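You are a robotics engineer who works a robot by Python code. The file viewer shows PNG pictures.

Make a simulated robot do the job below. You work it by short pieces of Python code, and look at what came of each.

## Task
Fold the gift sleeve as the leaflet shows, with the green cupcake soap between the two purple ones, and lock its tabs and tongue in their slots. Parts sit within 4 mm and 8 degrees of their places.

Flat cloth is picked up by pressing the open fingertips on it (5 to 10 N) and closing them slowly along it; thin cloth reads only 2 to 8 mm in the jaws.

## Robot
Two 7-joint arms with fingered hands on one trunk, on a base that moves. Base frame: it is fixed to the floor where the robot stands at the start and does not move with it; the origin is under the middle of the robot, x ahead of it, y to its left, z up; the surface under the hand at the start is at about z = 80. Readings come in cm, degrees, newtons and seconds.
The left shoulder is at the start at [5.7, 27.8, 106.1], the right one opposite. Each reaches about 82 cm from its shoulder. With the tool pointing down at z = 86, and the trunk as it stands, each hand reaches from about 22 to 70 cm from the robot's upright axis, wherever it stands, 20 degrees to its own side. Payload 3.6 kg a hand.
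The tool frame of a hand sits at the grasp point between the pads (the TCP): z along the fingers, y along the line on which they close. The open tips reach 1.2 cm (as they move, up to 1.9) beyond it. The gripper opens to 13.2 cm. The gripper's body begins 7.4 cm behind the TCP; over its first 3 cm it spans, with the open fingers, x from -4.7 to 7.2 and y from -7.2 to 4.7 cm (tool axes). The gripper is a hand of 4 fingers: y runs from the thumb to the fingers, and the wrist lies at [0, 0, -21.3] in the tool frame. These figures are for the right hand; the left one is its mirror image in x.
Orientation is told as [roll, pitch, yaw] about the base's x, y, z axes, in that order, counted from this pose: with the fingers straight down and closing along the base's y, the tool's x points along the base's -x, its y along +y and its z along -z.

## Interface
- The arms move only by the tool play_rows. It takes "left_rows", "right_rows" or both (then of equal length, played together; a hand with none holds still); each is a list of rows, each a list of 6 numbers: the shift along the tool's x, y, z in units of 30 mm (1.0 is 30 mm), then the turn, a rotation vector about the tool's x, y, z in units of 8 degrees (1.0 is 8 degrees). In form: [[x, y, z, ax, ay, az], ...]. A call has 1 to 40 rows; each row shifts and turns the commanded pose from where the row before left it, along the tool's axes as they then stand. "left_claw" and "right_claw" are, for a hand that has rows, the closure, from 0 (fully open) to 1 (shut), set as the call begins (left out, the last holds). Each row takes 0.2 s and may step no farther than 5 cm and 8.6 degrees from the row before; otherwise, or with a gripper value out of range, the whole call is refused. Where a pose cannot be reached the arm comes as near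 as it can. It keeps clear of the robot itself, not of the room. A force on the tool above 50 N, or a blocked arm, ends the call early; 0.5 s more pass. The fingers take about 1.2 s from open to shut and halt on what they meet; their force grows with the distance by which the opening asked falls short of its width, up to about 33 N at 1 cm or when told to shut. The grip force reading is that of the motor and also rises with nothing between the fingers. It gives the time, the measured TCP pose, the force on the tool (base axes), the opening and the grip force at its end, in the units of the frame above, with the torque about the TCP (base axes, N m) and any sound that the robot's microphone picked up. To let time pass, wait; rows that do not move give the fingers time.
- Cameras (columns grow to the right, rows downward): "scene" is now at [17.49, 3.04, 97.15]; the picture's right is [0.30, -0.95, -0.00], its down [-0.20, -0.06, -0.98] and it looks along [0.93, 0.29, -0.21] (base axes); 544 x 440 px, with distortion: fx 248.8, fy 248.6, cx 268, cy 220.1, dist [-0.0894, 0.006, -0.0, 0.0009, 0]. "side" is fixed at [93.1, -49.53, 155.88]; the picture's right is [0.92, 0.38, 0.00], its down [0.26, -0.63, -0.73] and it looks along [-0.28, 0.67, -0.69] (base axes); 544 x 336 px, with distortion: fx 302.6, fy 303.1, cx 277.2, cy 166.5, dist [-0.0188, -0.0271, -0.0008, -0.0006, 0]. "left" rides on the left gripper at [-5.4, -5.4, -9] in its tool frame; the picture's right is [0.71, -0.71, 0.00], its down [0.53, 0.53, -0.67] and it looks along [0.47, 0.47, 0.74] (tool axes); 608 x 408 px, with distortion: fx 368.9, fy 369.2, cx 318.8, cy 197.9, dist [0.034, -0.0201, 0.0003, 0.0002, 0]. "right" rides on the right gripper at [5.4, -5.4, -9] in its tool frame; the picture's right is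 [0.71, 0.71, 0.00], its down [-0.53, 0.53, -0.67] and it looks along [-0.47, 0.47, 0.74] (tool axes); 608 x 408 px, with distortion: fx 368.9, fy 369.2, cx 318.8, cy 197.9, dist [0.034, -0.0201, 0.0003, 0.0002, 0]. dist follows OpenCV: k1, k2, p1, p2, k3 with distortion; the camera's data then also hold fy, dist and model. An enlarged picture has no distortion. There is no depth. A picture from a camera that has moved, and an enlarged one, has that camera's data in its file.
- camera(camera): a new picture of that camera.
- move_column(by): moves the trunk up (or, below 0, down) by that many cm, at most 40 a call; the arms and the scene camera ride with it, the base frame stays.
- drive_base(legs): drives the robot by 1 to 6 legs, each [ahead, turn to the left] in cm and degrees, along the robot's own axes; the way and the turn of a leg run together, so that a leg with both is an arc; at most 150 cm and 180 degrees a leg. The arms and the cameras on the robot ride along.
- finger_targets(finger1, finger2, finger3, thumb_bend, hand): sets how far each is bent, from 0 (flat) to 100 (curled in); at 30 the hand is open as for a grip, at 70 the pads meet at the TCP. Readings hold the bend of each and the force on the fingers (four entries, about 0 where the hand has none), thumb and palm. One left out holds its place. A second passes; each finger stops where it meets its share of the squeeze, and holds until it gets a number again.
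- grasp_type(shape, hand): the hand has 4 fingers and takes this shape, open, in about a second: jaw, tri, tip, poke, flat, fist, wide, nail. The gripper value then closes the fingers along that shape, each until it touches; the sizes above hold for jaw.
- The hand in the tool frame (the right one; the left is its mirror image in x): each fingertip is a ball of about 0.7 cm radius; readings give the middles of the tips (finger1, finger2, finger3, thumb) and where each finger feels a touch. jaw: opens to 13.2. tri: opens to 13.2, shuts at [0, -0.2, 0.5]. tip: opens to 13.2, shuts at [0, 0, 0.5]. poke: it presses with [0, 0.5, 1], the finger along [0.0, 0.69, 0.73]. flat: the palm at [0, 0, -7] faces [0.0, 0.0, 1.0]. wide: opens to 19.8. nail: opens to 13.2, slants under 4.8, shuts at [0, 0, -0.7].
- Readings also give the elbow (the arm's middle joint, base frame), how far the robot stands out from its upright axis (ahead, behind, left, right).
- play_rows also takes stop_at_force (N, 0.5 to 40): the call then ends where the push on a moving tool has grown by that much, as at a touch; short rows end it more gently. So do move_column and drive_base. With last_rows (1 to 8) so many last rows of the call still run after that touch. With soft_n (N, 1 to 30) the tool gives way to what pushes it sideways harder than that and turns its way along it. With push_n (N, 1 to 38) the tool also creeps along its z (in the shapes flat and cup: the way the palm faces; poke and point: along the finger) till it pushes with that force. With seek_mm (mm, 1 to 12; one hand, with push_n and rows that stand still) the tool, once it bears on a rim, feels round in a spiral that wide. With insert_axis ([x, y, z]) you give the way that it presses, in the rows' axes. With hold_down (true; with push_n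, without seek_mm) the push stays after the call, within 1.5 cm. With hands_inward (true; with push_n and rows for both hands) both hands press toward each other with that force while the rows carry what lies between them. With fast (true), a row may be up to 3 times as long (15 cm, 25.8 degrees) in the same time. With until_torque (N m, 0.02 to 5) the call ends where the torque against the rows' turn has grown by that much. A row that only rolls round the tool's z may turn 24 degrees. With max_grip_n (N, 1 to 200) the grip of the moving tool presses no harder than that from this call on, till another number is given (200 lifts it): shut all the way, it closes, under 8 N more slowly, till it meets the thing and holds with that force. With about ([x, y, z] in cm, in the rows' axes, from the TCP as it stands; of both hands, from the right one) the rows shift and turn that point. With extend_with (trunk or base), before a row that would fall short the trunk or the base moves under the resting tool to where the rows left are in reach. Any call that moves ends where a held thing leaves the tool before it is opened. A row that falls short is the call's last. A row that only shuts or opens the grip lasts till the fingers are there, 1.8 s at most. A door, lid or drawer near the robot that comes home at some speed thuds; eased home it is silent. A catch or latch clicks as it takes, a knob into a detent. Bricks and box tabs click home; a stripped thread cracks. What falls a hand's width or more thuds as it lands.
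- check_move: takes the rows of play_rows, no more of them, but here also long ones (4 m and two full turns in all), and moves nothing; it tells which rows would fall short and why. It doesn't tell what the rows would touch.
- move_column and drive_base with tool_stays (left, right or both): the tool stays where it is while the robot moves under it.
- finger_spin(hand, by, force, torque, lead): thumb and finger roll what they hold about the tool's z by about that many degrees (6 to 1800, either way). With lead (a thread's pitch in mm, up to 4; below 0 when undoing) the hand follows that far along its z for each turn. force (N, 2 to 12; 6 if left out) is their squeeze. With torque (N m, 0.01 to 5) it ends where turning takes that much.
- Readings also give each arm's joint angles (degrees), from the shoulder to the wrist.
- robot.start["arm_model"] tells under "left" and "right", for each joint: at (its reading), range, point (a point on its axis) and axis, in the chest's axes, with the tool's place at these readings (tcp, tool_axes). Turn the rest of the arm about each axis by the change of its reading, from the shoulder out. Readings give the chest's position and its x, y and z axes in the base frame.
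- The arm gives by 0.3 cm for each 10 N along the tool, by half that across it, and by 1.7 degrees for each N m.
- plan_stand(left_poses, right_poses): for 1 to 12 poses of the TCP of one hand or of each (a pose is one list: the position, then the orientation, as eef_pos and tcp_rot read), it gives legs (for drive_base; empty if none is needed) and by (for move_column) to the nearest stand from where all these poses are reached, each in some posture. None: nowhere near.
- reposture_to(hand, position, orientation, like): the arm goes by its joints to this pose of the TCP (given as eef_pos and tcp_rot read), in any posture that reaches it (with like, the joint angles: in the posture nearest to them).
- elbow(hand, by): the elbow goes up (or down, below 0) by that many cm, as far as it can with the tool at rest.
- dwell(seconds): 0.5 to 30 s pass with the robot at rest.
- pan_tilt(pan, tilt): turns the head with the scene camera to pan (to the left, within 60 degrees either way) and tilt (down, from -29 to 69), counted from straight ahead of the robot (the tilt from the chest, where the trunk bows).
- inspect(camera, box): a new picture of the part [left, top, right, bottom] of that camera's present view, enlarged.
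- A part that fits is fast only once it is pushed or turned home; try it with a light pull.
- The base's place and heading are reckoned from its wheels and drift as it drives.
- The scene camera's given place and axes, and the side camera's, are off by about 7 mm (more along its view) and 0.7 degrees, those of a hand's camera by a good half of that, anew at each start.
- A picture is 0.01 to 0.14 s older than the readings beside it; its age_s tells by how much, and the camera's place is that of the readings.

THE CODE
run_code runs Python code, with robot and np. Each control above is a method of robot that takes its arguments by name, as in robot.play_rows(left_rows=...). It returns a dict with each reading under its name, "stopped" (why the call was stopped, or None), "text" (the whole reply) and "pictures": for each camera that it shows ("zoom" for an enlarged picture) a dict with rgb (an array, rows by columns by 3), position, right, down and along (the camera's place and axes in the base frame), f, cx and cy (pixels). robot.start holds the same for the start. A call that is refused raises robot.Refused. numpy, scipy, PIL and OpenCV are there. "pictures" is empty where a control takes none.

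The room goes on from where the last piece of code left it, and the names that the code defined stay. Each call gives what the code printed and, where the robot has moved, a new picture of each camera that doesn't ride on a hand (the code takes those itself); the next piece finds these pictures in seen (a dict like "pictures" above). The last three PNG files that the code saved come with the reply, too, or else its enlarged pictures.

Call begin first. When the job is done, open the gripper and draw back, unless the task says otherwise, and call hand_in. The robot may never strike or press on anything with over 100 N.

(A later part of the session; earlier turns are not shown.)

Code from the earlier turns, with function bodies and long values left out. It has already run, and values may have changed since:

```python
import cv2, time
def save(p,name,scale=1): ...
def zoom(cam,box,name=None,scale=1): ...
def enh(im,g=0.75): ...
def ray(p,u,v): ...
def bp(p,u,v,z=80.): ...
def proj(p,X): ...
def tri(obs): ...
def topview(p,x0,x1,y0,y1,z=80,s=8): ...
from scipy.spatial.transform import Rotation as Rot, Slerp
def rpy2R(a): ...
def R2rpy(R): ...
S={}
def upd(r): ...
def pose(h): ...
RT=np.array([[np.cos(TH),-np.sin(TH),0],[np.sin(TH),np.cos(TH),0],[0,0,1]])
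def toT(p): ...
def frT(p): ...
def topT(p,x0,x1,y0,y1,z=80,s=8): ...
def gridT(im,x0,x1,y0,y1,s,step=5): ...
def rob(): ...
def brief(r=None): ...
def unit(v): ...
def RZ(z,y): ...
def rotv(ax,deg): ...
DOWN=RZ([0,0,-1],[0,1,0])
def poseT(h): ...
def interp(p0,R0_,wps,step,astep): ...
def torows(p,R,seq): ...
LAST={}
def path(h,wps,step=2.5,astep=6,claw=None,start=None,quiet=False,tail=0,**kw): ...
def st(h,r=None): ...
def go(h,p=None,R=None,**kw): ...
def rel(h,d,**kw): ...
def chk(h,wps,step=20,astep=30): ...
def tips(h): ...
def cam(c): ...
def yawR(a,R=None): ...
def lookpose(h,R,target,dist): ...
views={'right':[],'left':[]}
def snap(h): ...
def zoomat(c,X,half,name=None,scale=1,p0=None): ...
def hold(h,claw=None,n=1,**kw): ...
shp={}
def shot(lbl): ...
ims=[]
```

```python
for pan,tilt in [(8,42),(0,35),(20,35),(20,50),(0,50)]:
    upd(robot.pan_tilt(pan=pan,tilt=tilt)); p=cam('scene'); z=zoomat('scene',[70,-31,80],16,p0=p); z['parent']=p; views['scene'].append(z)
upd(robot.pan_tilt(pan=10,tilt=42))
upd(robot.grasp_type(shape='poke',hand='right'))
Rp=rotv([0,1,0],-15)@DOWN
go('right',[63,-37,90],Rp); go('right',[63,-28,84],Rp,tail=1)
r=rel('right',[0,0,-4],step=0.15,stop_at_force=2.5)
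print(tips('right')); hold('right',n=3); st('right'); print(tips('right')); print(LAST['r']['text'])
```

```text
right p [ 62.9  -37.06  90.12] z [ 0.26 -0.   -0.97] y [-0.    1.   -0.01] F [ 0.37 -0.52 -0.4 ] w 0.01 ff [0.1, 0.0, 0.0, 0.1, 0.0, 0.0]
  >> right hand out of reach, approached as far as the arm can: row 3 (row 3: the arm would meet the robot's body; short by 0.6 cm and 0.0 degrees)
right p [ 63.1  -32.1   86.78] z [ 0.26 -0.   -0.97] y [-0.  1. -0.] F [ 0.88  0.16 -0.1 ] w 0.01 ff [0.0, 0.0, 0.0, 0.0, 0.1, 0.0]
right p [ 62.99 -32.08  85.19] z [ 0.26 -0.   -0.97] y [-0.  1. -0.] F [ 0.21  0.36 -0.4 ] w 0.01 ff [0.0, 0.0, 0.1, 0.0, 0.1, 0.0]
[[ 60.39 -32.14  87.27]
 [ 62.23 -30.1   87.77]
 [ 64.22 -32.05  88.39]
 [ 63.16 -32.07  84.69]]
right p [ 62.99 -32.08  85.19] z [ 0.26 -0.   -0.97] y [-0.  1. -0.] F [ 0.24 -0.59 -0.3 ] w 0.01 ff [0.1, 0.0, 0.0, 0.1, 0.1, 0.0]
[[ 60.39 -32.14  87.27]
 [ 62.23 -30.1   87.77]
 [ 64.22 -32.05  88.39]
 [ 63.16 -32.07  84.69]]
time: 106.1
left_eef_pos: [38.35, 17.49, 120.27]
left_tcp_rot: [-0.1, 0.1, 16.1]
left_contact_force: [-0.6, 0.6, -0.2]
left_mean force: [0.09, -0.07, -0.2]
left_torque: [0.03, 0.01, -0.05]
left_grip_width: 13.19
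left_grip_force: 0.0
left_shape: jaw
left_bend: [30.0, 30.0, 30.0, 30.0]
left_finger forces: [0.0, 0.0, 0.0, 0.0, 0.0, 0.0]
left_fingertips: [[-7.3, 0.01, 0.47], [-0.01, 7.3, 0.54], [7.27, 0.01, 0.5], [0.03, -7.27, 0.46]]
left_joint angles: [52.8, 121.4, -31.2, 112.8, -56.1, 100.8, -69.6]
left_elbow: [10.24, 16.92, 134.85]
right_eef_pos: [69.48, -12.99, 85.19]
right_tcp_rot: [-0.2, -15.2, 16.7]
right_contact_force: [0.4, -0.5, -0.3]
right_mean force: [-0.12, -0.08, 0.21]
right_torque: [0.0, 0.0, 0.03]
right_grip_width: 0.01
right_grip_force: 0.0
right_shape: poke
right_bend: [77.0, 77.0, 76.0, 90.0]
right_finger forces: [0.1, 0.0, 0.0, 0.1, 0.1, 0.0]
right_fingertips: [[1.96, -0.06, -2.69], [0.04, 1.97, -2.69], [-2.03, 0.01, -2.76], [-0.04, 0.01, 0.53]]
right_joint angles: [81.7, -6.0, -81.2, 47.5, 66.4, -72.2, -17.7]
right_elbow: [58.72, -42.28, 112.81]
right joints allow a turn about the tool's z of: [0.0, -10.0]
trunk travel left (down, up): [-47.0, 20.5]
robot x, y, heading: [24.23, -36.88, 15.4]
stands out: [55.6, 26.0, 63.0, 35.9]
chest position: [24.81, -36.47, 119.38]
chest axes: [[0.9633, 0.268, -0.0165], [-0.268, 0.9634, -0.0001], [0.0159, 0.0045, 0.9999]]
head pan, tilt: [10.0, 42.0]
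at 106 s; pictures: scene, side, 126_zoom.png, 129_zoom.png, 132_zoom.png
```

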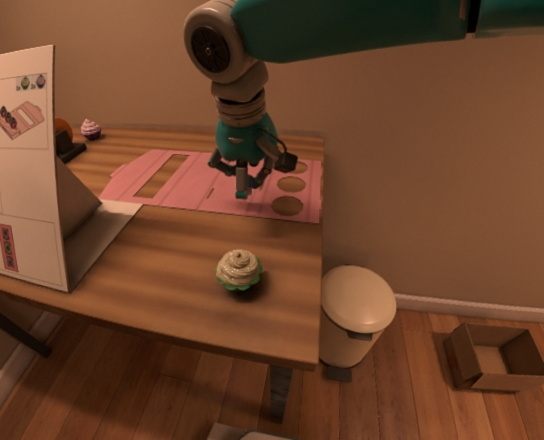

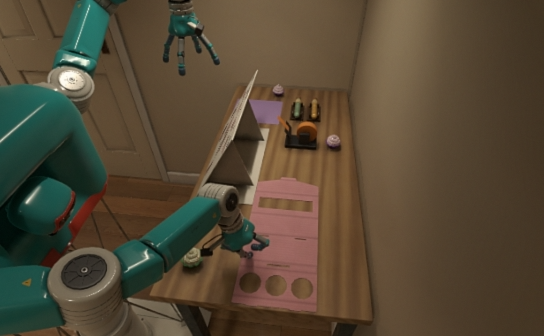

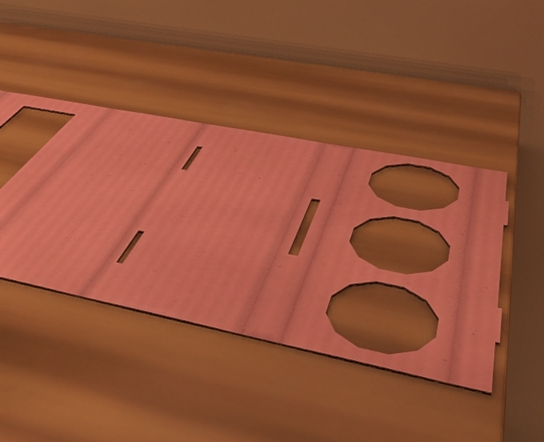

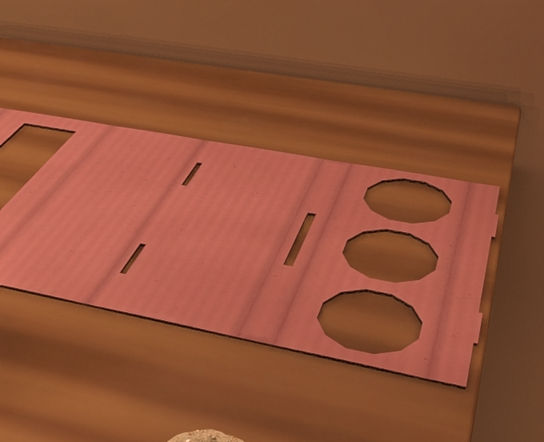

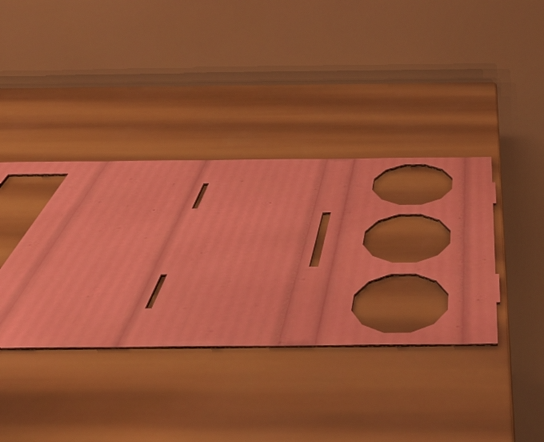

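```python
go('right',[63,-36,98],Rp)
r=upd(robot.move_column(by=-10)); print(r['stopped']); brief()
chk('right',[([63,-28,84],Rp),([63,-28,80],Rp)])
r=go('right',[63,-28,83.5],Rp,tail=1)
r=rel('right',[0,0,-3],step=0.15,stop_at_force=2.5)
print(tips('right')); hold('right',n=3); st('right'); print(tips('right')); print(LAST['r']['text'])
save(cam('side'),'l0.png',2)
```

```text
right p [ 62.97 -36.    98.19] z [ 0.26  0.   -0.97] y [0. 1. 0.] F [-0.34 -0.11  1.2 ] w 0.01 ff [0.1, 0.0, 0.0, 0.1, 0.0, 0.1]
None
left T [ 41.68   6.01 110.39] rot [-0.1, 0.0, 16.1] F [-0.96  0.28  0.4 ] w 13.19 elbow [ 13.79  12.25 126.45] q [50.2, 127.0, -29.9, 113.4, -53.0, 97.1, -72.9]
right T [ 63.05 -36.04  88.09] rot [0.1, -15.1, 16.2] F [ 1.12 -0.43 -0.1 ] w 0.01 elbow [ 47.4  -62.79 103.91] q [81.7, 5.7, -57.5, 71.6, 56.0, -97.4, -16.8]
right hand would fall short: row 1, 2 (row 1: the arm would meet the robot's body; short by 3.0 cm and 0.0 degrees; the last pose is in reach with the trunk moved by -30.0 cm; with extend_with the robot looks for a place from which the rows are in reach)
right fingertips at the last pose, as now bent (base frame): [[65.9, -9.8, 82.1], [67.1, -7.4, 82.5], [69.5, -8.7, 83.1], [68.4, -9.0, 79.4]]
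  >> right hand out of reach, approached as far as the arm can: row 3 (row 3: the arm would meet the robot's body; short by 0.7 cm and 0.0 degrees)
right p [ 63.04 -30.59  85.06] z [ 0.26 -0.   -0.97] y [0. 1. 0.] F [ 0.41 -0.02  0.8 ] w 0.01 ff [0.0, 0.0, 0.0, 0.0, 0.0, 0.1]
right p [ 62.85 -30.53  82.02] z [ 0.26  0.   -0.97] y [0. 1. 0.] F [-0.29  0.08  0.  ] w 0.01 ff [0.0, 0.0, 0.0, 0.0, 0.1, 0.0]
[[ 60.26 -30.58  84.11]
 [ 62.12 -28.56  84.61]
 [ 64.09 -30.53  85.21]
 [ 63.02 -30.52  81.52]]
right p [ 62.84 -30.52  82.02] z [ 0.26 -0.   -0.97] y [0. 1. 0.] F [-1.13 -0.29 -0.2 ] w 0.01 ff [0.0, 0.0, 0.1, 0.0, 0.1, 0.0]
[[ 60.25 -30.57  84.11]
 [ 62.11 -28.55  84.61]
 [ 64.09 -30.52  85.21]
 [ 63.01 -30.51  81.52]]
time: 115.8
left_eef_pos: [38.42, 17.55, 110.21]
left_tcp_rot: [-0.1, 0.1, 16.1]
left_contact_force: [-0.1, 0.5, -0.1]
left_mean force: [0.14, -0.21, 0.2]
left_torque: [0.0, -0.02, -0.03]
left_grip_width: 13.19
left_grip_force: 0.1
left_shape: jaw
left_bend: [30.0, 30.0, 30.0, 30.0]
left_finger forces: [0.1, 0.0, 0.1, 0.1, 0.1, 0.0]
left_fingertips: [[-7.3, 0.01, 0.47], [-0.01, 7.3, 0.54], [7.27, 0.01, 0.5], [0.03, -7.27, 0.46]]
left_joint angles: [50.2, 127.0, -30.1, 113.5, -53.0, 96.9, -73.0]
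left_elbow: [9.77, 15.65, 126.45]
right_eef_pos: [68.9, -11.54, 82.02]
right_tcp_rot: [0.0, -15.0, 16.2]
right_contact_force: [-1.0, -0.6, -0.2]
right_mean force: [-0.13, -0.02, 0.01]
right_torque: [0.01, 0.02, 0.03]
right_grip_width: 0.01
right_grip_force: 0.1
right_shape: poke
right_bend: [77.0, 77.0, 76.0, 90.0]
right_finger forces: [0.0, 0.0, 0.1, 0.0, 0.1, 0.0]
right_fingertips: [[1.96, -0.06, -2.69], [0.04, 1.97, -2.69], [-2.03, 0.01, -2.76], [-0.04, 0.01, 0.53]]
right_joint angles: [83.2, -5.7, -64.2, 53.3, 55.5, -86.2, -18.5]
right_elbow: [59.72, -41.61, 103.53]
right joints allow a turn about the tool's z of: [0.0, -150.0]
trunk travel left (down, up): [-37.0, 30.5]
robot x, y, heading: [24.23, -36.88, 15.4]
stands out: [55.5, 26.0, 61.6, 35.9]
chest position: [25.51, -36.37, 109.19]
chest axes: [[0.9621, 0.2676, -0.0525], [-0.268, 0.9634, -0.0001], [0.0505, 0.0141, 0.9986]]
head pan, tilt: [10.0, 42.0]
at 116 s; pictures: scene, side, l0.png
```

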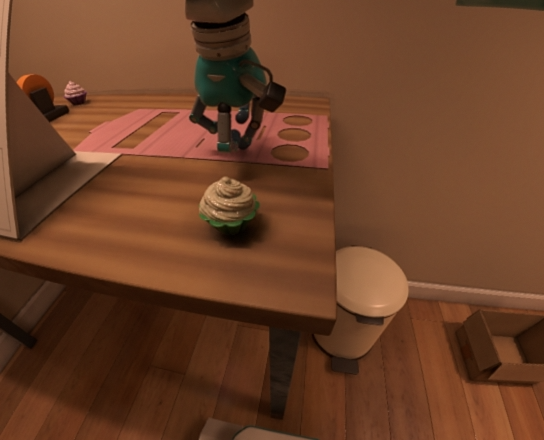

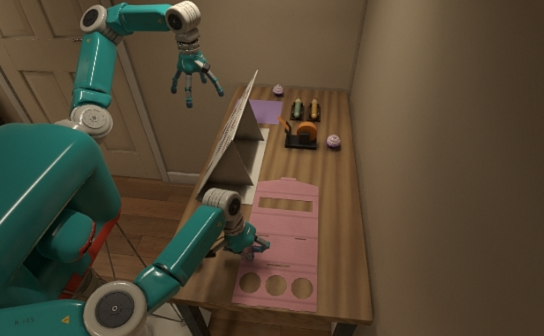

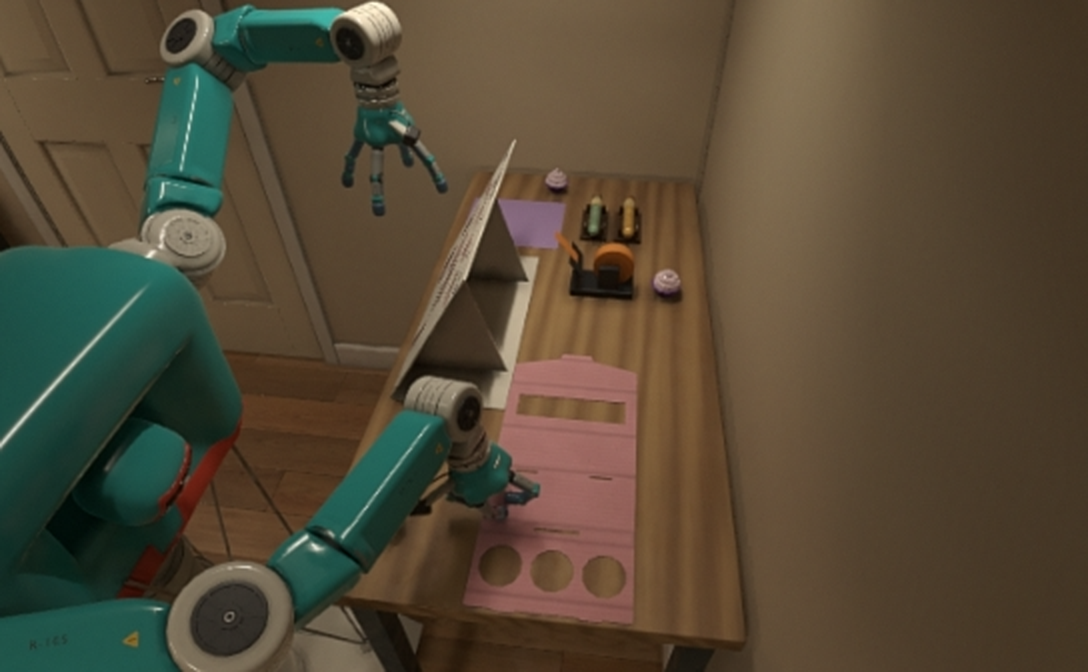

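```python
r=rel('right',[0,0,-1.8],step=0.1,stop_at_force=2.5)
print(tips('right')); hold('right',n=3); st('right'); print(tips('right')); print([l for l in LAST['r']['text'].split('\n') if l.startswith('right')])
zoomat('scene',[63,-30,82],8,'l0.png')
```

```text
STOPPED: stopped in row 7 (right hand): the force on the tool changed by as much as was asked; the commanded pose now lies on the row's line, as far along as the tool got
  >> right_touch: [-, -, -, [0.41, 0.08, 1.37]]
right p [ 62.87 -30.74  81.63] z [ 0.26 -0.   -0.97] y [0. 1. 0.] F [0.44 0.08 1.5 ] w 0.01 ff [0.0, 0.0, 0.1, 0.0, 1.7, 0.0]
[[ 60.28 -30.79  83.72]
 [ 62.14 -28.77  84.22]
 [ 64.11 -30.74  84.82]
 [ 63.   -30.74  81.12]]
right p [ 62.9  -30.59  81.57] z [ 0.26 -0.   -0.97] y [0. 1. 0.] F [0.72 0.31 1.  ] w 0.01 ff [0.0, 0.1, 0.0, 0.1, 0.4, 0.0]
[[ 60.31 -30.65  83.66]
 [ 62.17 -28.62  84.16]
 [ 64.15 -30.59  84.76]
 [ 63.03 -30.59  81.06]]
['right_eef_pos: [68.98, -11.59, 81.57]', 'right_tcp_rot: [0.0, -15.0, 16.2]', 'right_contact_force: [0.6, 0.5, 1.0]', 'right_mean force: [0.17, 0.12, 0.84]', 'right_torque: [0.02, 0.01, 0.0]', 'right_grip_width: 0.01', 'right_grip_force: 0.1', 'right_shape: poke', 'right_bend: [77.0, 77.0, 76.0, 89.0]', 'right_finger forces: [0.0, 0.1, 0.0, 0.1, 0.4, 0.0]', 'right_fingertips: [[1.96, -0.06, -2.69], [0.04, 1.97, -2.69], [-2.03, 0.01, -2.76], [0.01, 0.0, 0.53]]', 'right_touch: [-, -, -, [0.38, 0.0, 1.32]]', 'right_joint angles: [83.8, -5.4, -66.3, 52.9, 57.3, -84.8, -17.9]', 'right_elbow: [59.21, -41.59, 103.53]', "right joints allow a turn about the tool's z of: [0.0, -150.0]"]
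at 118 s; pictures: scene, side, l0.png
```

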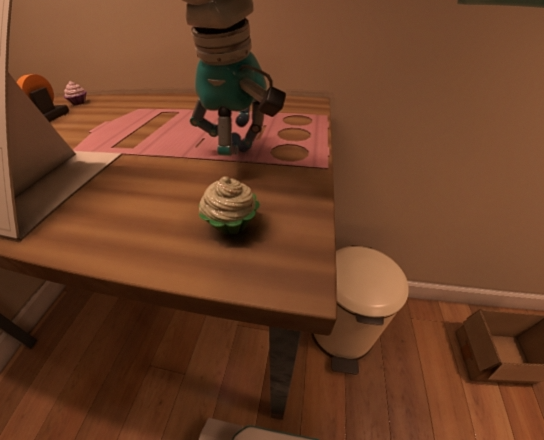

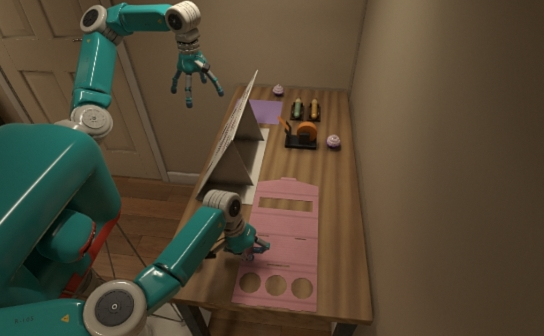

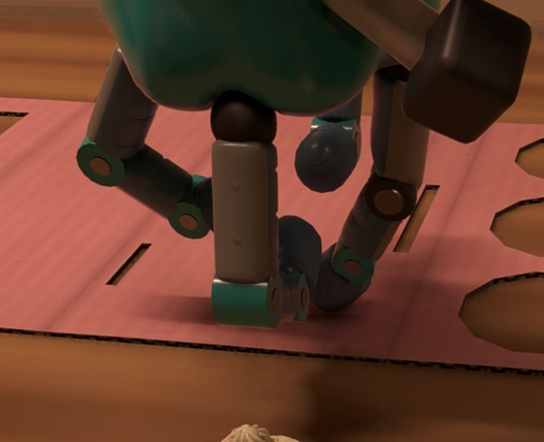

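```python
rel('right',[0,-6,10])
from scipy.optimize import least_squares
from scipy import ndimage as ndi
ZC=80.18
CAL={'right':np.zeros(6),'left':np.zeros(6),'scene':np.zeros(6),'side':np.zeros(6)}
def corr(p,c):
    c=CAL[c] if isinstance(c,str) else c
    M=np.stack([p['right'],p['down'],p['along']],1); U,_,Vt=np.linalg.svd(M); M=U@Vt
    M2=M@Rot.from_rotvec(np.radians(c[3:])).as_matrix()
    q=dict(p); q['position']=np.array(p['position'])+M@c[:3]; q['right'],q['down'],q['along']=M2.T; return q
F0=np.array([[64,-38.2],[71,-38.2],[78,-38.2],[71,-32.5],[65.5,-23.2],[76.8,-23.2]])
def feats(p,F0,z=ZC,dbg=None):
    s=30; x0,x1,y0,y1=F0[:,0].min()-6,F0[:,0].max()+6,F0[:,1].min()-5,F0[:,1].max()+4
    im=topT(p,x0,x1,y0,y1,z,s).astype(float)
    B=im[...,2]; bg=ndi.grey_closing(ndi.gaussian_filter(B,2),size=(25,25)); 
    ratio=ndi.gaussian_filter(im[...,2],2)/(ndi.gaussian_filter(im[...,1],2)+1)
    pinkr=np.percentile(ratio[B>np.percentile(B,60)],50)
    pink=(ratio>pinkr*0.9)&(B>0.6*np.percentile(B,75))
    loc=ndi.gaussian_filter(B*pink,25)/(ndi.gaussian_filter(pink*1.,25)+1e-6)
    m=B<0.72*loc
    m|=(ndi.gaussian_filter(pink*1.,25)<0.02)
    lab,n=ndi.label(m); out={}
    for k in range(1,n+1):
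        vv,uu=np.nonzero(lab==k); A=len(vv)/s/s
        if A<0.4 or A>32 or vv.min()==0 or uu.min()==0 or vv.max()==m.shape[0]-1 or uu.max()==m.shape[1]-1: continue
        X=np.array([x1-vv.mean()/s,y1-uu.mean()/s]); d=np.linalg.norm(F0-X,axis=1); j=d.argmin()
        if d[j]<2 and ((j<3 and 23<A<29) or (j>=3 and A<6)):
            out[j]=(proj(p,frT([X[0],X[1],z]))[0],X,A,np.ptp(vv)/s,np.ptp(uu)/s)
    if dbg is not None: dbg.append((m*255).astype('uint8'))
    return out
obs=[];dbg=[]
for c in('right','scene'):
    for p in views[c]:
        f=feats(p,F0,dbg=dbg); print(c,{j:np.round(np.r_[v[1],v[2]],2).tolist() for j,v in f.items()})
        for j,v in f.items(): obs.append((c,p,j,v[0]))
def res(x):
    P=x[:12].reshape(6,2); cal={'right':x[12:18],'scene':x[18:24]}; r=[]
    for c,p,j,uv in obs:
        X=toT(bp(corr(p,cal[c]),uv[0],uv[1],ZC)); r+=list((X[:2]-P[j])/0.05)
    r+=list(x[12:15]/0.3)+list(x[15:18]/0.4)+list(x[18:21]/0.7)+list(x[21:24]/0.7)
    return np.array(r)
sol=least_squares(res,np.r_[F0.ravel(),np.zeros(12)],loss='soft_l1')
print(sol.x[:12].reshape(6,2),sol.x[12:18],sol.x[18:24],np.std(sol.fun[:-12])*0.05)
print((sol.fun[:-12]*0.05).reshape(-1,2).T)
```

```text
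right p [ 62.93 -36.68  91.55] z [ 0.26  0.   -0.97] y [0. 1. 0.] F [-0.62 -0.34  0.  ] w 0.01 ff [0.0, 0.1, 0.3, 0.0, 0.1, 0.0]
right {np.int64(2): [77.67, -38.28, 26.33], np.int64(5): [76.53, -23.19, 1.3], np.int64(3): [70.8, -32.49, 3.64], np.int64(1): [70.76, -38.22, 26.18], np.int64(4): [65.35, -23.12, 1.3], np.int64(0): [63.85, -38.15, 26.18]}
right {np.int64(2): [77.56, -38.39, 26.46], np.int64(5): [76.46, -23.27, 1.33], np.int64(3): [70.72, -32.57, 3.68], np.int64(1): [70.64, -38.31, 26.37], np.int64(4): [65.24, -23.17, 1.36]}
right {np.int64(2): [77.76, -38.23, 26.22], np.int64(5): [76.61, -23.14, 1.27], np.int64(3): [70.93, -32.42, 3.67], np.int64(1): [70.86, -38.15, 26.28], np.int64(4): [65.46, -23.02, 1.3], np.int64(0): [63.96, -38.07, 26.28]}
right {np.int64(2): [77.78, -37.91, 26.47], np.int64(5): [76.61, -22.76, 1.36], np.int64(3): [70.9, -32.07, 3.62], np.int64(1): [70.78, -37.84, 25.78], np.int64(4): [65.37, -22.61, 1.35], np.int64(0): [63.89, -37.76, 26.51]}
right {np.int64(2): [77.13, -37.84, 26.06], np.int64(5): [75.96, -22.85, 1.34], np.int64(3): [70.31, -32.05, 3.56], np.int64(1): [70.27, -37.75, 26.0], np.int64(4): [64.88, -22.71, 1.34], np.int64(0): [63.4, -37.67, 26.05]}
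right {np.int64(2): [77.49, -37.72, 26.42], np.int64(3): [70.62, -31.91, 3.61], np.int64(1): [70.56, -37.66, 26.56], np.int64(4): [65.11, -22.49, 1.36], np.int64(0): [63.62, -37.59, 26.58]}
scene {np.int64(2): [76.22, -38.86, 23.92], np.int64(3): [69.61, -33.28, 3.31], np.int64(1): [69.62, -38.75, 23.9], np.int64(4): [64.32, -24.38, 1.21], np.int64(0): [63.01, -38.63, 23.93]}
scene {np.int64(2): [76.26, -38.93, 23.81], np.int64(3): [69.71, -33.35, 3.31], np.int64(1): [69.67, -38.81, 23.83], np.int64(4): [64.45, -24.42, 1.19], np.int64(0): [63.08, -38.69, 23.9]}
scene {np.int64(2): [76.62, -38.77, 24.29], np.int64(5): [75.39, -24.36, 1.24], np.int64(3): [69.98, -33.15, 3.37], np.int64(1): [69.96, -38.65, 24.24], np.int64(4): [64.67, -24.18, 1.22], np.int64(0): [63.3, -38.53, 24.26]}
scene {np.int64(2): [76.35, -38.76, 24.2], np.int64(3): [69.66, -33.18, 3.36], np.int64(1): [69.69, -38.66, 24.17], np.int64(4): [64.3, -24.26, 1.21], np.int64(0): [63.04, -38.56, 24.18]}
scene {np.int64(3): [69.23, -33.34, 3.26], np.int64(1): [69.26, -38.77, 23.59], np.int64(0): [62.7, -38.67, 23.65]}
[[ 63.8  -37.81]
 [ 70.62 -37.87]
 [ 77.44 -37.92]
 [ 70.66 -32.22]
 [ 65.23 -23.01]
 [ 76.24 -23.1 ]] [ 0.14  0.36  0.52  0.43  0.2  -0.1 ] [-0.17 -0.39 -0.59  0.17 -0.78  0.06] 0.03570321960672825
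[[ 0.04  0.03  0.02  0.04  0.01  0.03  0.01  0.02  0.04  0.04  0.03  0.02 -0.    0.03  0.01  0.02  0.   -0.07 -0.04 -0.05 -0.13 -0.03 -0.08 -0.06
  -0.01 -0.02 -0.02  0.    0.    0.01 -0.01 -0.01 -0.03 -0.02 -0.   -0.01 -0.   -0.01  0.01  0.01  0.02  0.01  0.01  0.02 -0.01  0.   -0.01 -0.01
  -0.01 -0.    0.01  0.    0.   -0.    0.   -0.01  0.    0.01]
 [-0.    0.05  0.01 -0.01  0.05 -0.01 -0.03 -0.01 -0.01 -0.02  0.03 -0.01 -0.06 -0.03 -0.01 -0.05 -0.01 -0.01 -0.04 -0.01 -0.01 -0.03  0.01  0.12
   0.12  0.09  0.11  0.11  0.09 -0.03 -0.02 -0.03  0.02 -0.03  0.01 -0.    0.   -0.02 -0.    0.01  0.    0.01 -0.02  0.01  0.   -0.   -0.01 -0.
  -0.02 -0.01  0.01  0.    0.   -0.01 -0.01  0.01  0.01  0.01]]
at 120 s; pictures: scene, side
```

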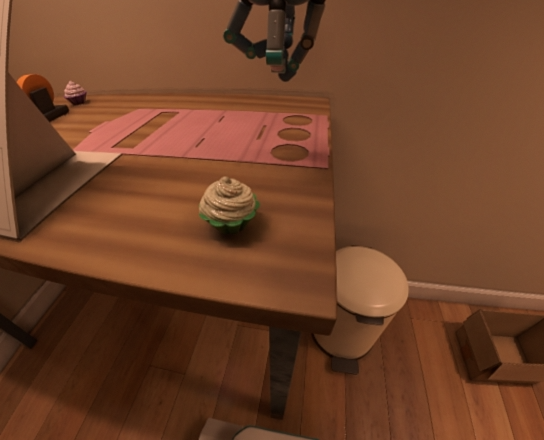

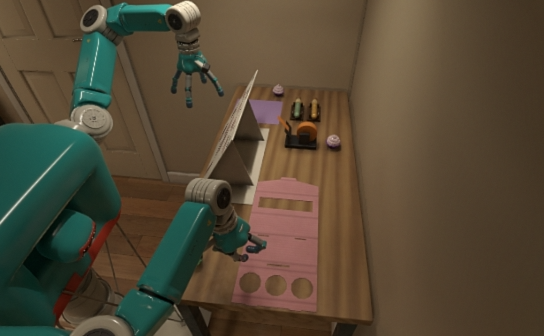

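```python
CAL['right']=sol.x[12:18].copy(); CAL['scene']=sol.x[18:24].copy()
p=corr(views['right'][2],'right')
save(gridT(enh(topT(p,58,84,-47,6,ZC,30),1),58,84,-47,6,30,1),'l0.png')
p=corr(views['right'][3],'right')
save(gridT(enh(topT(p,58,84,-47,-18,ZC,45),1),58,84,-47,-18,45,1),'l1.png')
import matplotlib; matplotlib.use('Agg'); import matplotlib.pyplot as plt
fig,ax=plt.subplots(2,1,figsize=(16,8))
for k in(0,2,3):
    p=corr(views['right'][k],'right')
    for a,xr in zip(ax,[(60.4,60.8),(70.3,71)]):
        im=topT(p,xr[0],xr[1],-46,5,ZC,30).astype(float); ys=np.arange(5,-46,-1/30)[:im.shape[1]]
        a.plot(ys,im[...,2].mean(0)); a.set_xticks(np.arange(-46,6,1)); a.grid(True); a.set_xlim(5,-46)
plt.tight_layout(); plt.savefig('l2.png')
```

```text
Traceback (most recent call last):
  File "code19", line 7, in <module>
    import matplotlib; matplotlib.use('Agg'); import matplotlib.pyplot as plt
    ^^^^^^^^^^^^^^^^^
ModuleNotFoundError: No module named 'matplotlib'
at 120 s; pictures: l0.png, l1.png
```

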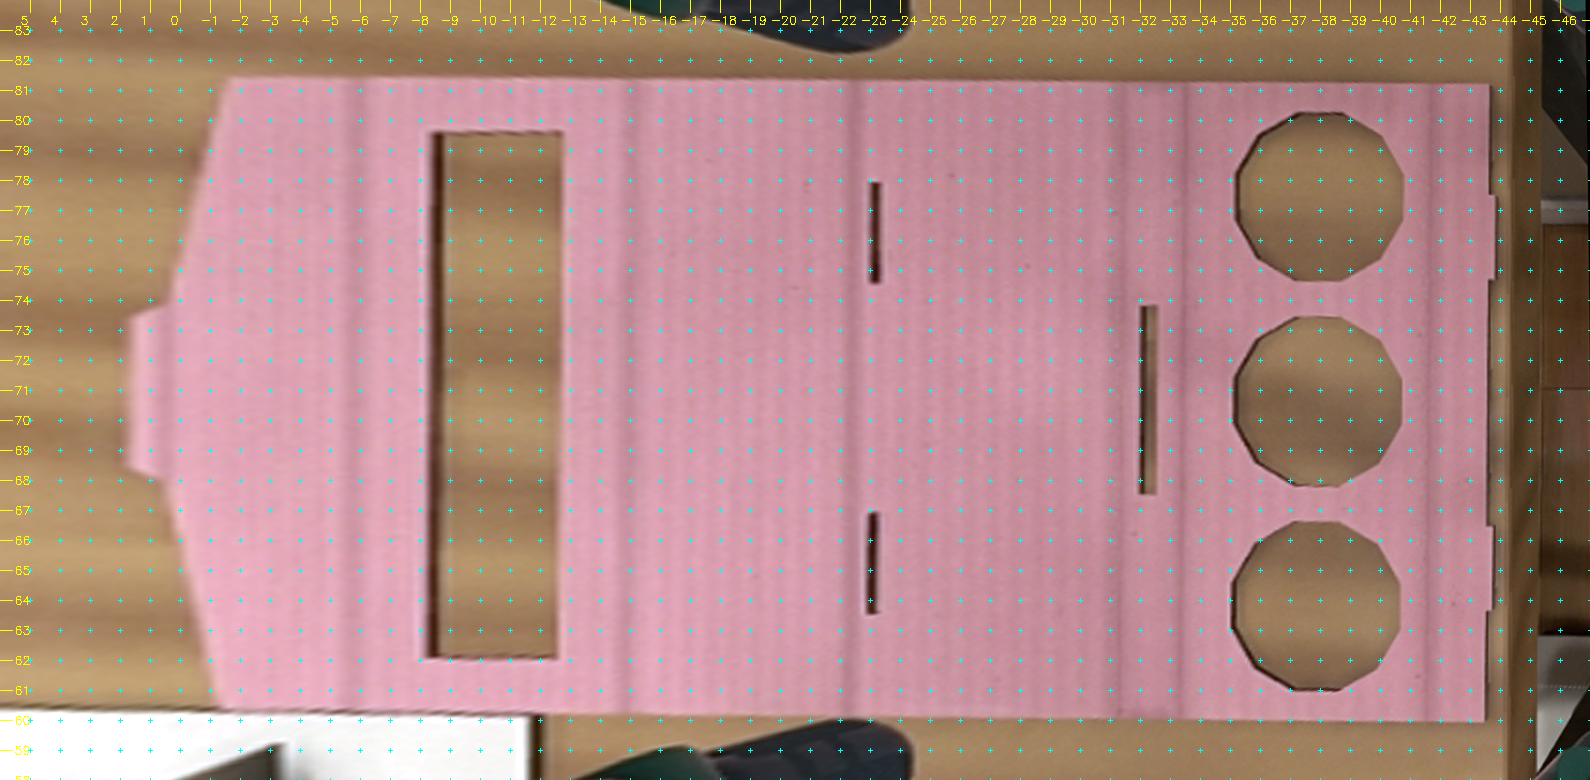

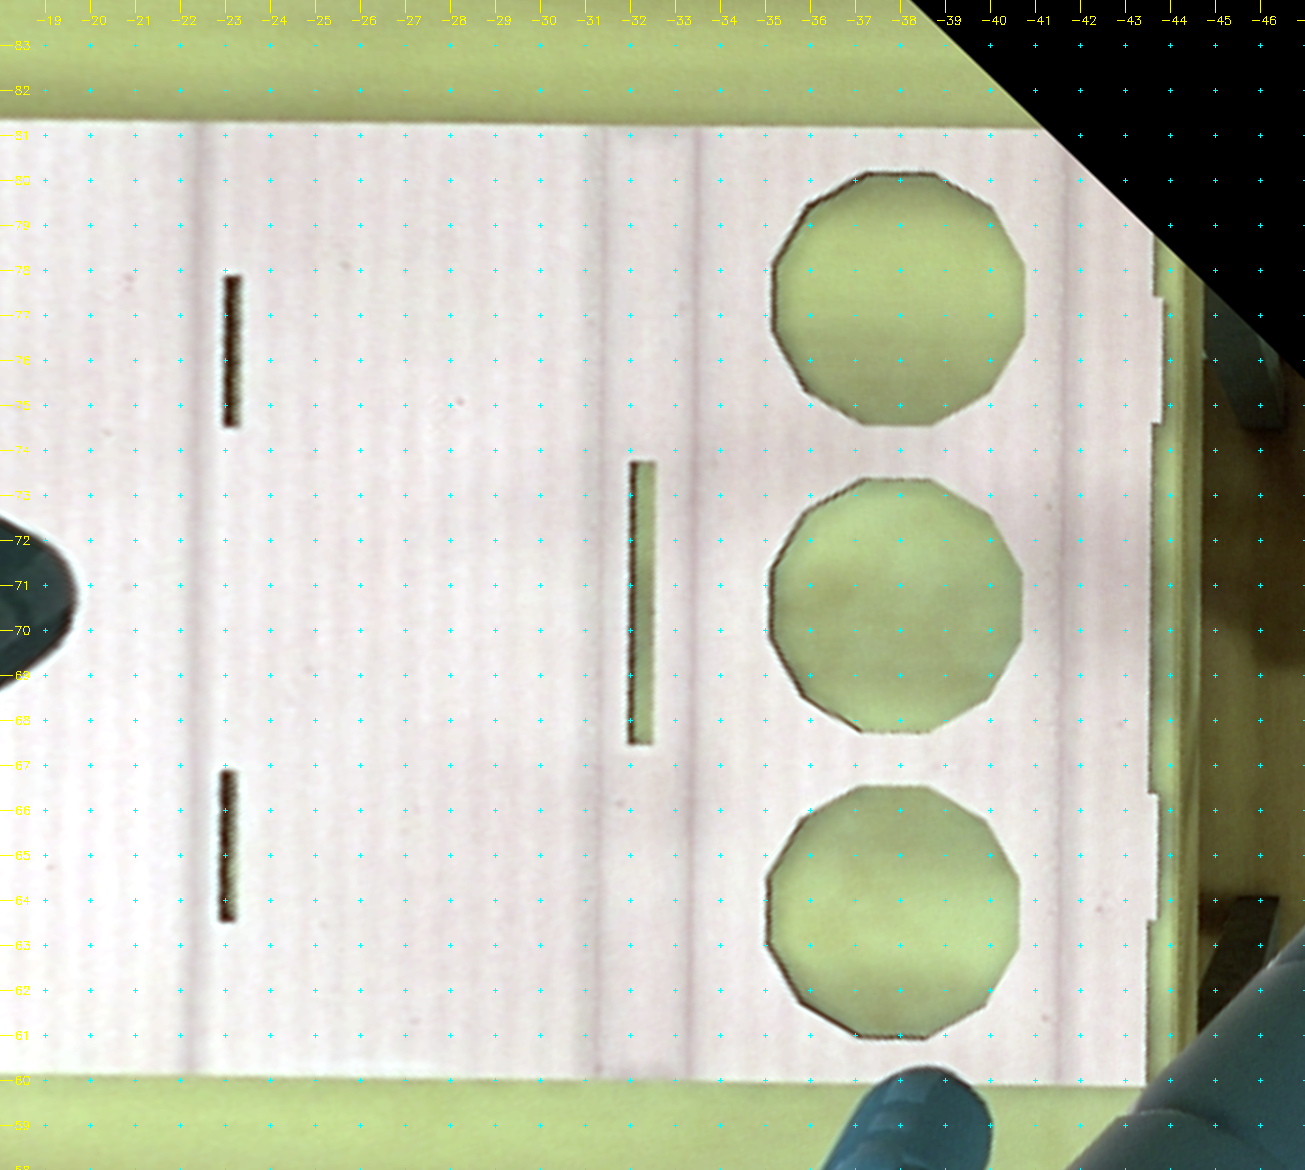

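```python
def camc(c): return corr(cam(c),c)
def zoomc(c,X,half,name=None,scale=1,g=None):
    p0=camc(c); z=corr(zoomat(c,X,half,p0=p0),c)
    if name: save(z['rgb'] if g is None else gam(z['rgb'],g),name,scale)
    return z
def gam(im,g=0.7):
    im=np.asarray(im).astype(float); im=im/np.percentile(im,99.5); return (np.clip(im,0,1)**g*255).astype('uint8')
def projT(p,X): return proj(p,frT(X))
def bpT(p,u,v,z): return toT(bp(p,u,v,z))
def bpx(p,u,v,x):
    o,d=ray(p,u,v); o,d=toT(o),toT(d); return o+d*(x-o[0])/d[0]
def draw(p,polys,scale=2,g=0.7,col=(0,255,255),im=None):
    if im is None: im=cv2.resize(gam(p['rgb'],g),None,fx=scale,fy=scale,interpolation=cv2.INTER_CUBIC)
    for P in polys:
        uv=(projT(p,P)+0.5)*scale-0.5
        if len(uv)==1: cv2.drawMarker(im,tuple(int(round(a)) for a in uv[0]),col,cv2.MARKER_CROSS,10,1)
        else: cv2.polylines(im,[np.round(uv*16).astype(np.int32)],False,col,1,cv2.LINE_AA,4)
    return im
def circ(c,r,n=48): a=np.linspace(0,2*np.pi,n+1); return np.stack([c[0]+r*np.cos(a),c[1]+r*np.sin(a),np.full(n+1,c[2])],1)
upd(robot.grasp_type(shape='jaw',hand='right'))
R=yawR(45); P=lookpose('right',R,[48,-33.5,82],20); print(P)
go('right',[55,-46,96],DOWN); go('right',P,R,tail=1)
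g1=zoomc('scene',[48,-33.5,82.5],6); g2=zoomc('right',[48,-33.5,82.5],6)
C=[47.8,-33.3]
for i,g in enumerate((g1,g2)): save(draw(g,[circ(C+[82.7],3.2),circ(C+[80],2.1),[C+[85.2]]]),f'l{i}.png')
```

```text
[ 48.   -39.23  87.88]
right p [ 55.   -45.96  96.02] z [ 0. -0. -1.] y [-0.01  1.   -0.  ] F [0.57 0.87 0.  ] w 13.18 ff [0.0, 0.1, 0.0, 0.1, 0.0, 0.0]
right p [ 47.91 -39.17  87.93] z [-0.01 -0.   -1.  ] y [-0.7   0.71  0.  ] F [0.93 0.67 0.  ] w 13.18 ff [0.0, 0.1, 0.0, 0.0, 0.0, 0.0]
at 124 s; pictures: scene, side, l0.png, l1.png
```

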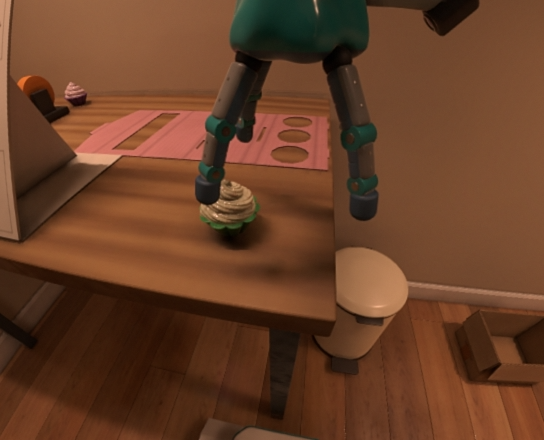

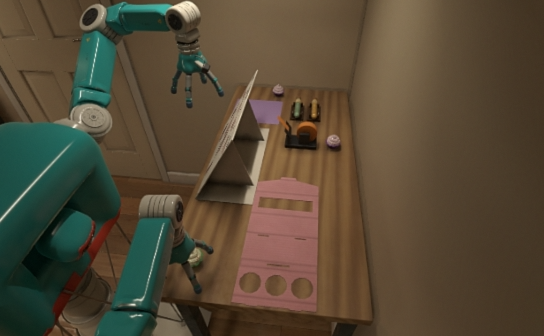

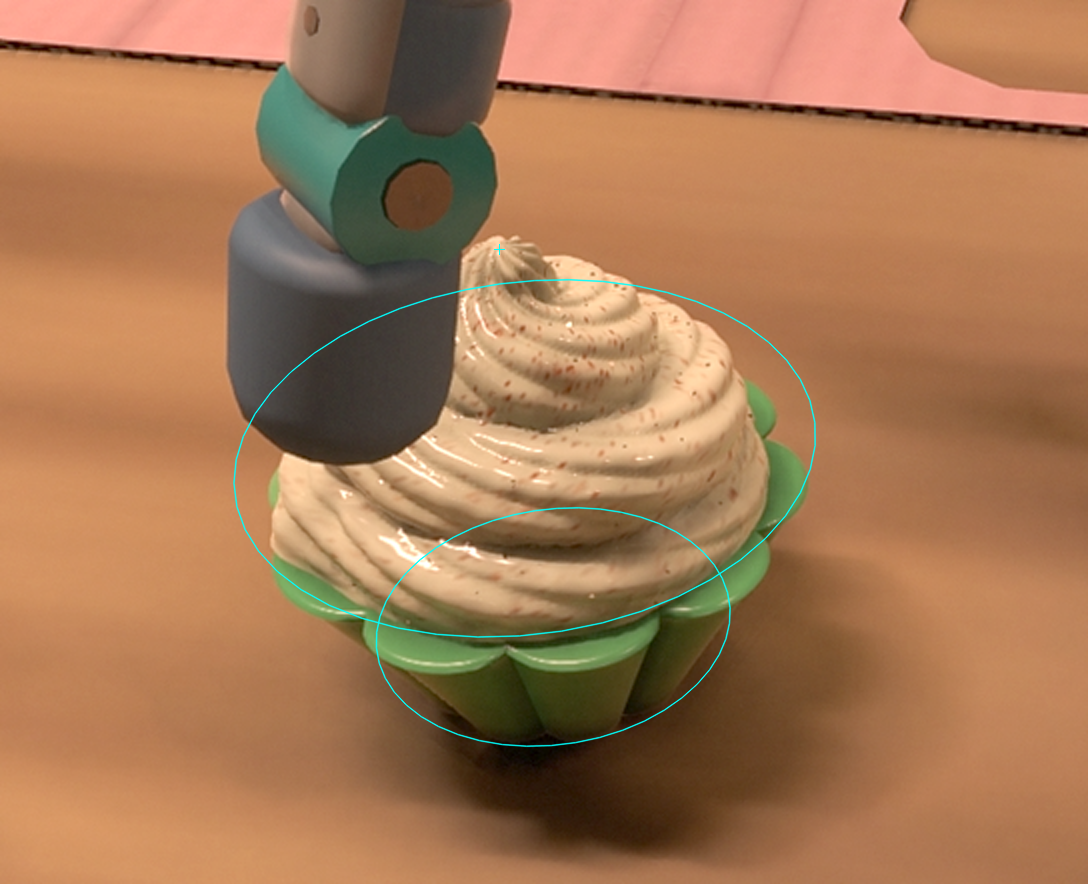

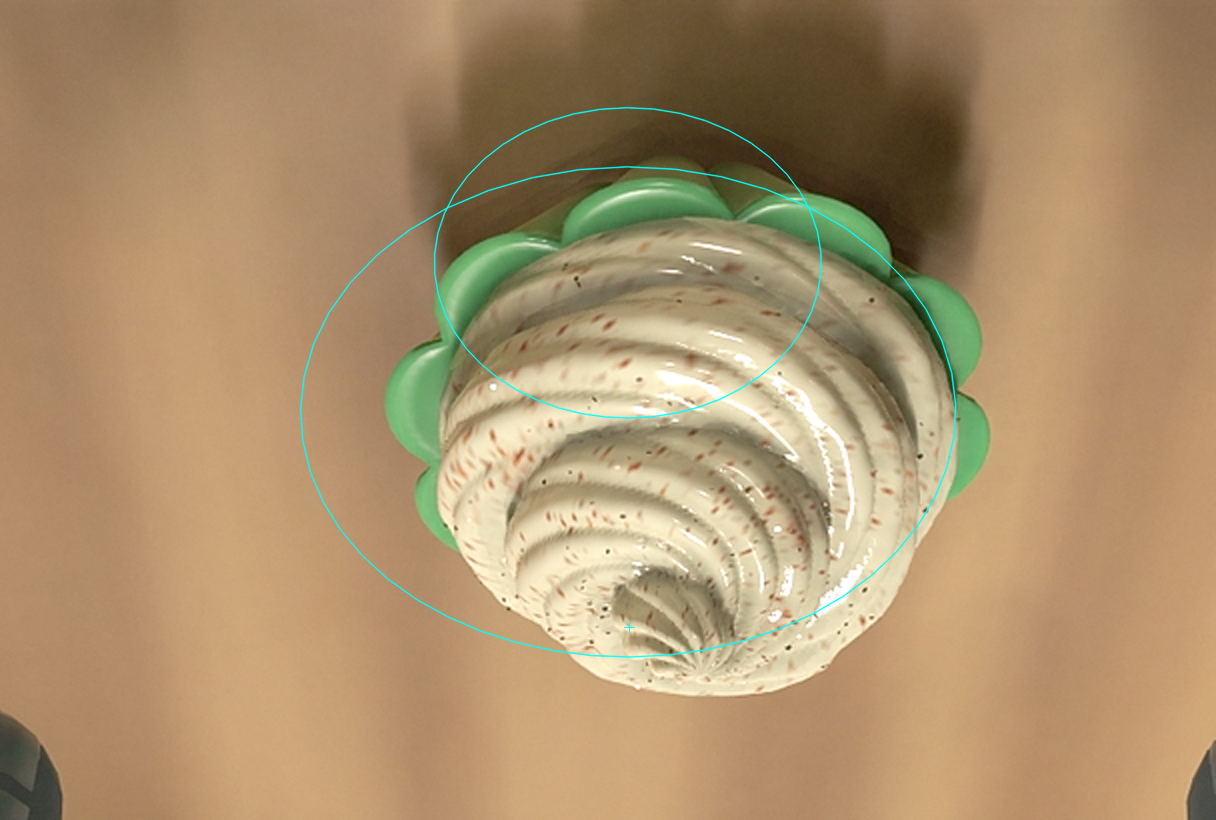

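```python
X,e=tri([(g1,503/2,247/2),(g2,705/2,672/2)]); print('tip',toT(X),e)
rim1=[(268,490),(274,570),(310,610),(420,672),(585,670),(740,598),(770,560),(808,487),(776,415)]
rim2=[(415,500),(385,400),(462,252),(640,178),(855,205),(978,320),(990,435)]
def rimfit(obs,x0,fix=None):
    def f(x):
        z,r=(x[2],x[3]) if fix is None else fix
        return [np.linalg.norm(bpT(p,u/2,v/2,z)[:2]-x[:2])-r for p,pts in obs for u,v in pts]
    s=least_squares(f,x0); return s.x,np.round(s.fun,2)
print(rimfit([(g1,rim1),(g2,rim2)],[47,-33,82.7,3]))
AM=robot.start['arm_model']
def fk(h,q=None,chest=None):
    m=AM[h]; q=S[h+'_joint angles'] if q is None else q
    Tm=np.eye(4); pts=[]
    for i in range(7):
        pt=np.array(m['point'][i]); pts.append(Tm[:3,:3]@pt+Tm[:3,3])
        Rr=rotv(m['axis'][i],q[i]-m['at'][i]); A=np.eye(4); A[:3,:3]=Rr; A[:3,3]=pt-Rr@pt; Tm=Tm@A
    pts.append(Tm[:3,:3]@np.array(m['tcp'])+Tm[:3,3]); Rt=Tm[:3,:3]@np.array(m['tool_axes']).T
    cp,ca=(np.array(S['chest position']),np.array(S['chest axes']).T) if chest is None else chest
    return toT(np.array(pts)@ca.T+cp),RT.T@ca@Rt
for h in('left','right'):
    P,R=fk(h); print(P,poseT(h)[0]); print(R-poseT(h)[1])
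```

```text
tip [ 47.12 -33.55  85.79] [0.12, 0.12]
(array([ 47.17, -33.52,  82.57,   2.94]), array([-0.06, -0.05, -0.08,  0.09,  0.1 ,  0.07, -0.  ,  0.08, -0.03,  0.09,  0.05, -0.05, -0.14, -0.1 , -0.03,  0.05]))
[[ 16.39 -20.62 109.6 ]
 [ 18.06 -14.06 110.21]
 [ 15.96  -6.22 114.88]
 [ 13.81  12.21 126.76]
 [ 23.07  11.77 129.5 ]
 [ 41.66   6.   131.65]
 [ 41.65   5.99 126.15]
 [ 41.65   5.97 110.36]] [ 41.75   6.   110.12]
[[-0. -0.  0.]
 [-0. -0.  0.]
 [-0.  0. -0.]]
[[ 15.75 -63.53 109.6 ]
 [ 17.76 -69.81 111.28]
 [ 27.04 -70.16 110.16]
 [ 48.83 -68.05 107.68]
 [ 50.51 -58.54 108.01]
 [ 47.96 -39.17 109.38]
 [ 47.92 -39.18 103.88]
 [ 47.79 -39.22  88.09]] [ 47.91 -39.17  87.93]
[[ 0. -0. -0.]
 [-0. -0. -0.]
 [ 0.  0.  0.]]
at 124 s; pictures: none, as the robot has not moved
```

```python
def fingers(h,f1=None,f2=None,f3=None,th=None,n=0):
    a={k:v for k,v in dict(finger1=f1,finger2=f2,finger3=f3,thumb_bend=th).items() if v is not None}
    r=upd(robot.finger_targets(hand=h,**a)); LAST['r']=r
    if n: hold(h,n=n)
    print(h,'bend',S[h+'_bend'],'tips',S[h+'_fingertips'],'ff',S[h+'_finger forces']); return r
def tilt(dirxy,deg,y): 
    d=unit([dirxy[0],dirxy[1],0]); z=d*np.sin(np.radians(deg))+np.array([0,0,-np.cos(np.radians(deg))]); return RZ(z,y)
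rel('right',[0,0,8])
Rd=tilt([.8,.6],22,[-.6,.8,0])
go('right',[58,-38,96],Rd)
fingers('right',100,55,10,55,n=3)
chk('right',[([64.5,-27.5,86],Rd),([64.5,-27.5,81.2],Rd),([64.5,-41.5,81.2],Rd),([55,-41.5,81.2],Rd)],step=10)
go('right',[64.5,-27.5,88],Rd); go('right',[64.5,-27.5,82.5],Rd,tail=1); print(tips('right'))
z=zoomc('scene',[63,-28,84],12,'l0.png',1.5,0.7)
```

```text
right p [ 47.88 -39.08  96.03] z [-0.01 -0.   -1.  ] y [-0.7   0.71  0.  ] F [1.19 0.49 0.1 ] w 13.18 ff [0.1, 0.1, 0.0, 0.0, 0.0, 0.0]
right p [ 58.02 -38.11  95.94] z [ 0.3   0.23 -0.93] y [-0.6  0.8  0. ] F [-0.19  0.06  1.  ] w 13.18 ff [0.0, 0.0, 0.0, 0.0, 0.1, 0.1]
right bend [95.0, 55.0, 10.0, 55.0] tips [[-1.85, 0.05, -2.97], [-0.03, 3.14, 0.5], [-9.27, -0.02, -0.6], [0.04, -3.2, 0.49]] ff [0.0, 0.0, 0.1, 0.0, 0.1, 0.0]
every row is in reach
right fingertips at the last pose, as now bent (base frame): [[64.9, -23.7, 84.6], [62.2, -22.1, 80.7], [69.5, -17.5, 85.2], [67.2, -25.9, 80.7]]
right p [ 64.61 -27.51  88.18] z [ 0.31  0.22 -0.93] y [-0.6  0.8 -0. ] F [-0.27  0.5   0.1 ] w 4.23 ff [0.0, 0.0, 0.0, 0.0, 0.0, 0.1]
right p [ 64.43 -27.35  82.47] z [ 0.3   0.23 -0.92] y [-0.6   0.8   0.01] F [ 0.05 -0.54  0.3 ] w 4.23 ff [0.0, 0.1, 0.0, 0.0, 0.0, 0.0]
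[[ 64.49 -27.38  86.72]
 [ 62.73 -24.7   82.04]
 [ 71.15 -22.43  86.57]
 [ 66.45 -29.83  81.98]]
at 132 s; pictures: scene, side, l0.png
```

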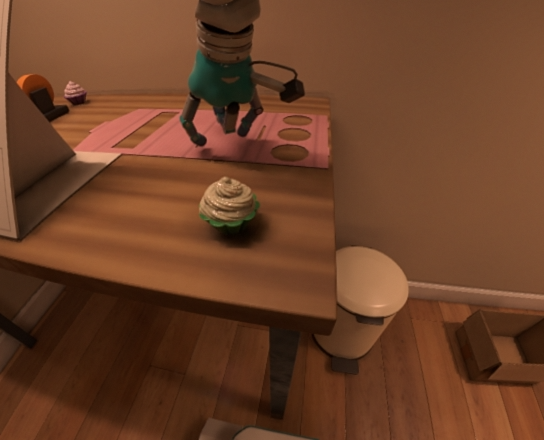

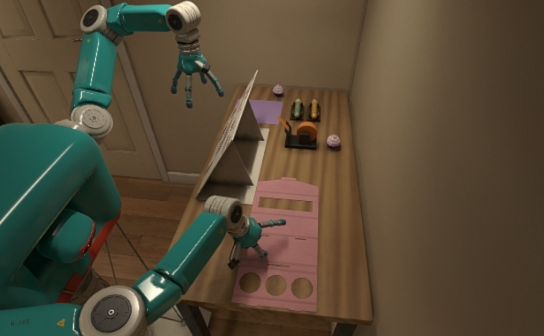

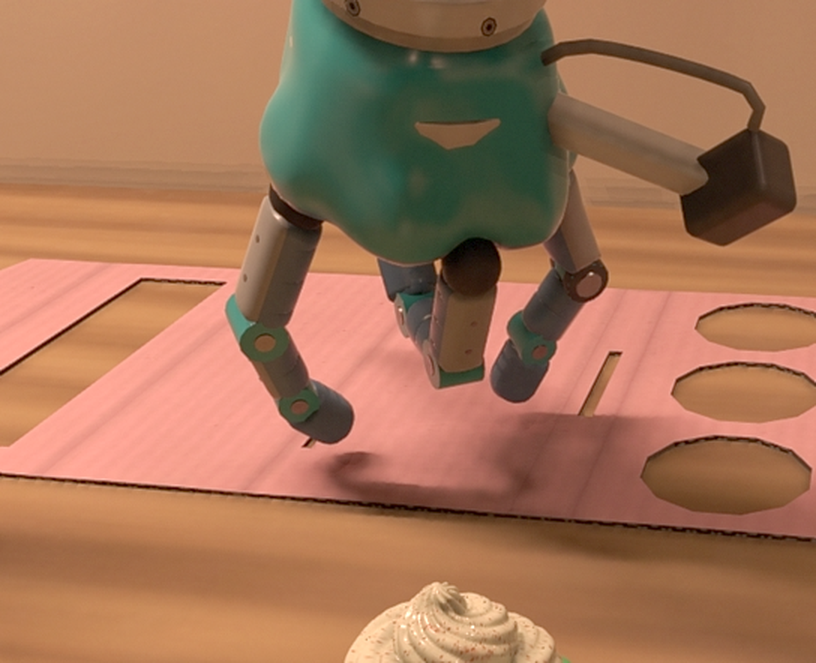

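```python
go('right',[64.3,-26.6,82.3],Rd,tail=1)
r=rel('right',[0,0,-1.5],step=0.1,stop_at_force=3); print(tips('right'))
r=hold('right',n=4,push_n=4); st('right',r)
r=rel('right',[0.3,-4,0],step=0.5,push_n=4,tail=2); print(S.get('right_mean force'),tips('right'))
z=zoomc('scene',[63,-35,82],14,'l0.png',1.5,0.7)
```

```text
right p [ 64.4  -26.66  82.26] z [ 0.29  0.22 -0.93] y [-0.6  0.8  0. ] F [-0.22 -0.04  0.1 ] w 4.23 ff [0.1, 0.1, 0.0, 0.1, 0.1, 0.1]
STOPPED: stopped in row 10 (right hand): the force on the tool changed by as much as was asked; the commanded pose now lies on the row's line, as far along as the tool got
  >> right_touch: [-, [0.4, 3.15, 1.29], -, -]
right p [ 64.29 -26.76  81.57] z [ 0.29  0.22 -0.93] y [-0.6  0.8  0. ] F [ 1.82 -0.54  1.9 ] w 4.19 ff [0.0, 2.3, 0.1, 0.0, 0.2, 0.0]
[[ 64.39 -26.73  85.82]
 [ 62.56 -24.13  81.12]
 [ 71.   -21.72  85.55]
 [ 66.34 -29.22  81.09]]
  >> right_touch: [-, [0.39, 3.12, 1.27], -, -]
right p [ 64.26 -26.61  81.48] z [ 0.29  0.23 -0.93] y [-0.6  0.8  0. ] F [-1.87 -0.7   4.  ] w 4.24 ff [0.0, 4.2, 0.0, 0.0, 0.1, 0.1]
  >> right_touch: [-, [0.36, 2.89, 1.32], -, [0.46, -3.94, 1.32]]
right p [ 64.69 -30.41  81.51] z [ 0.3   0.22 -0.93] y [-0.61  0.79 -0.  ] F [0.05 2.28 4.7 ] w 4.53 ff [0.1, 1.3, 0.0, 0.0, 4.5, 0.1]
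[-1.18, 1.65, 5.53] [[ 64.76 -30.36  85.76]
 [ 63.04 -27.92  81.05]
 [ 71.35 -25.32  85.51]
 [ 67.2  -33.25  80.88]]
at 139 s; pictures: scene, side, l0.png
```

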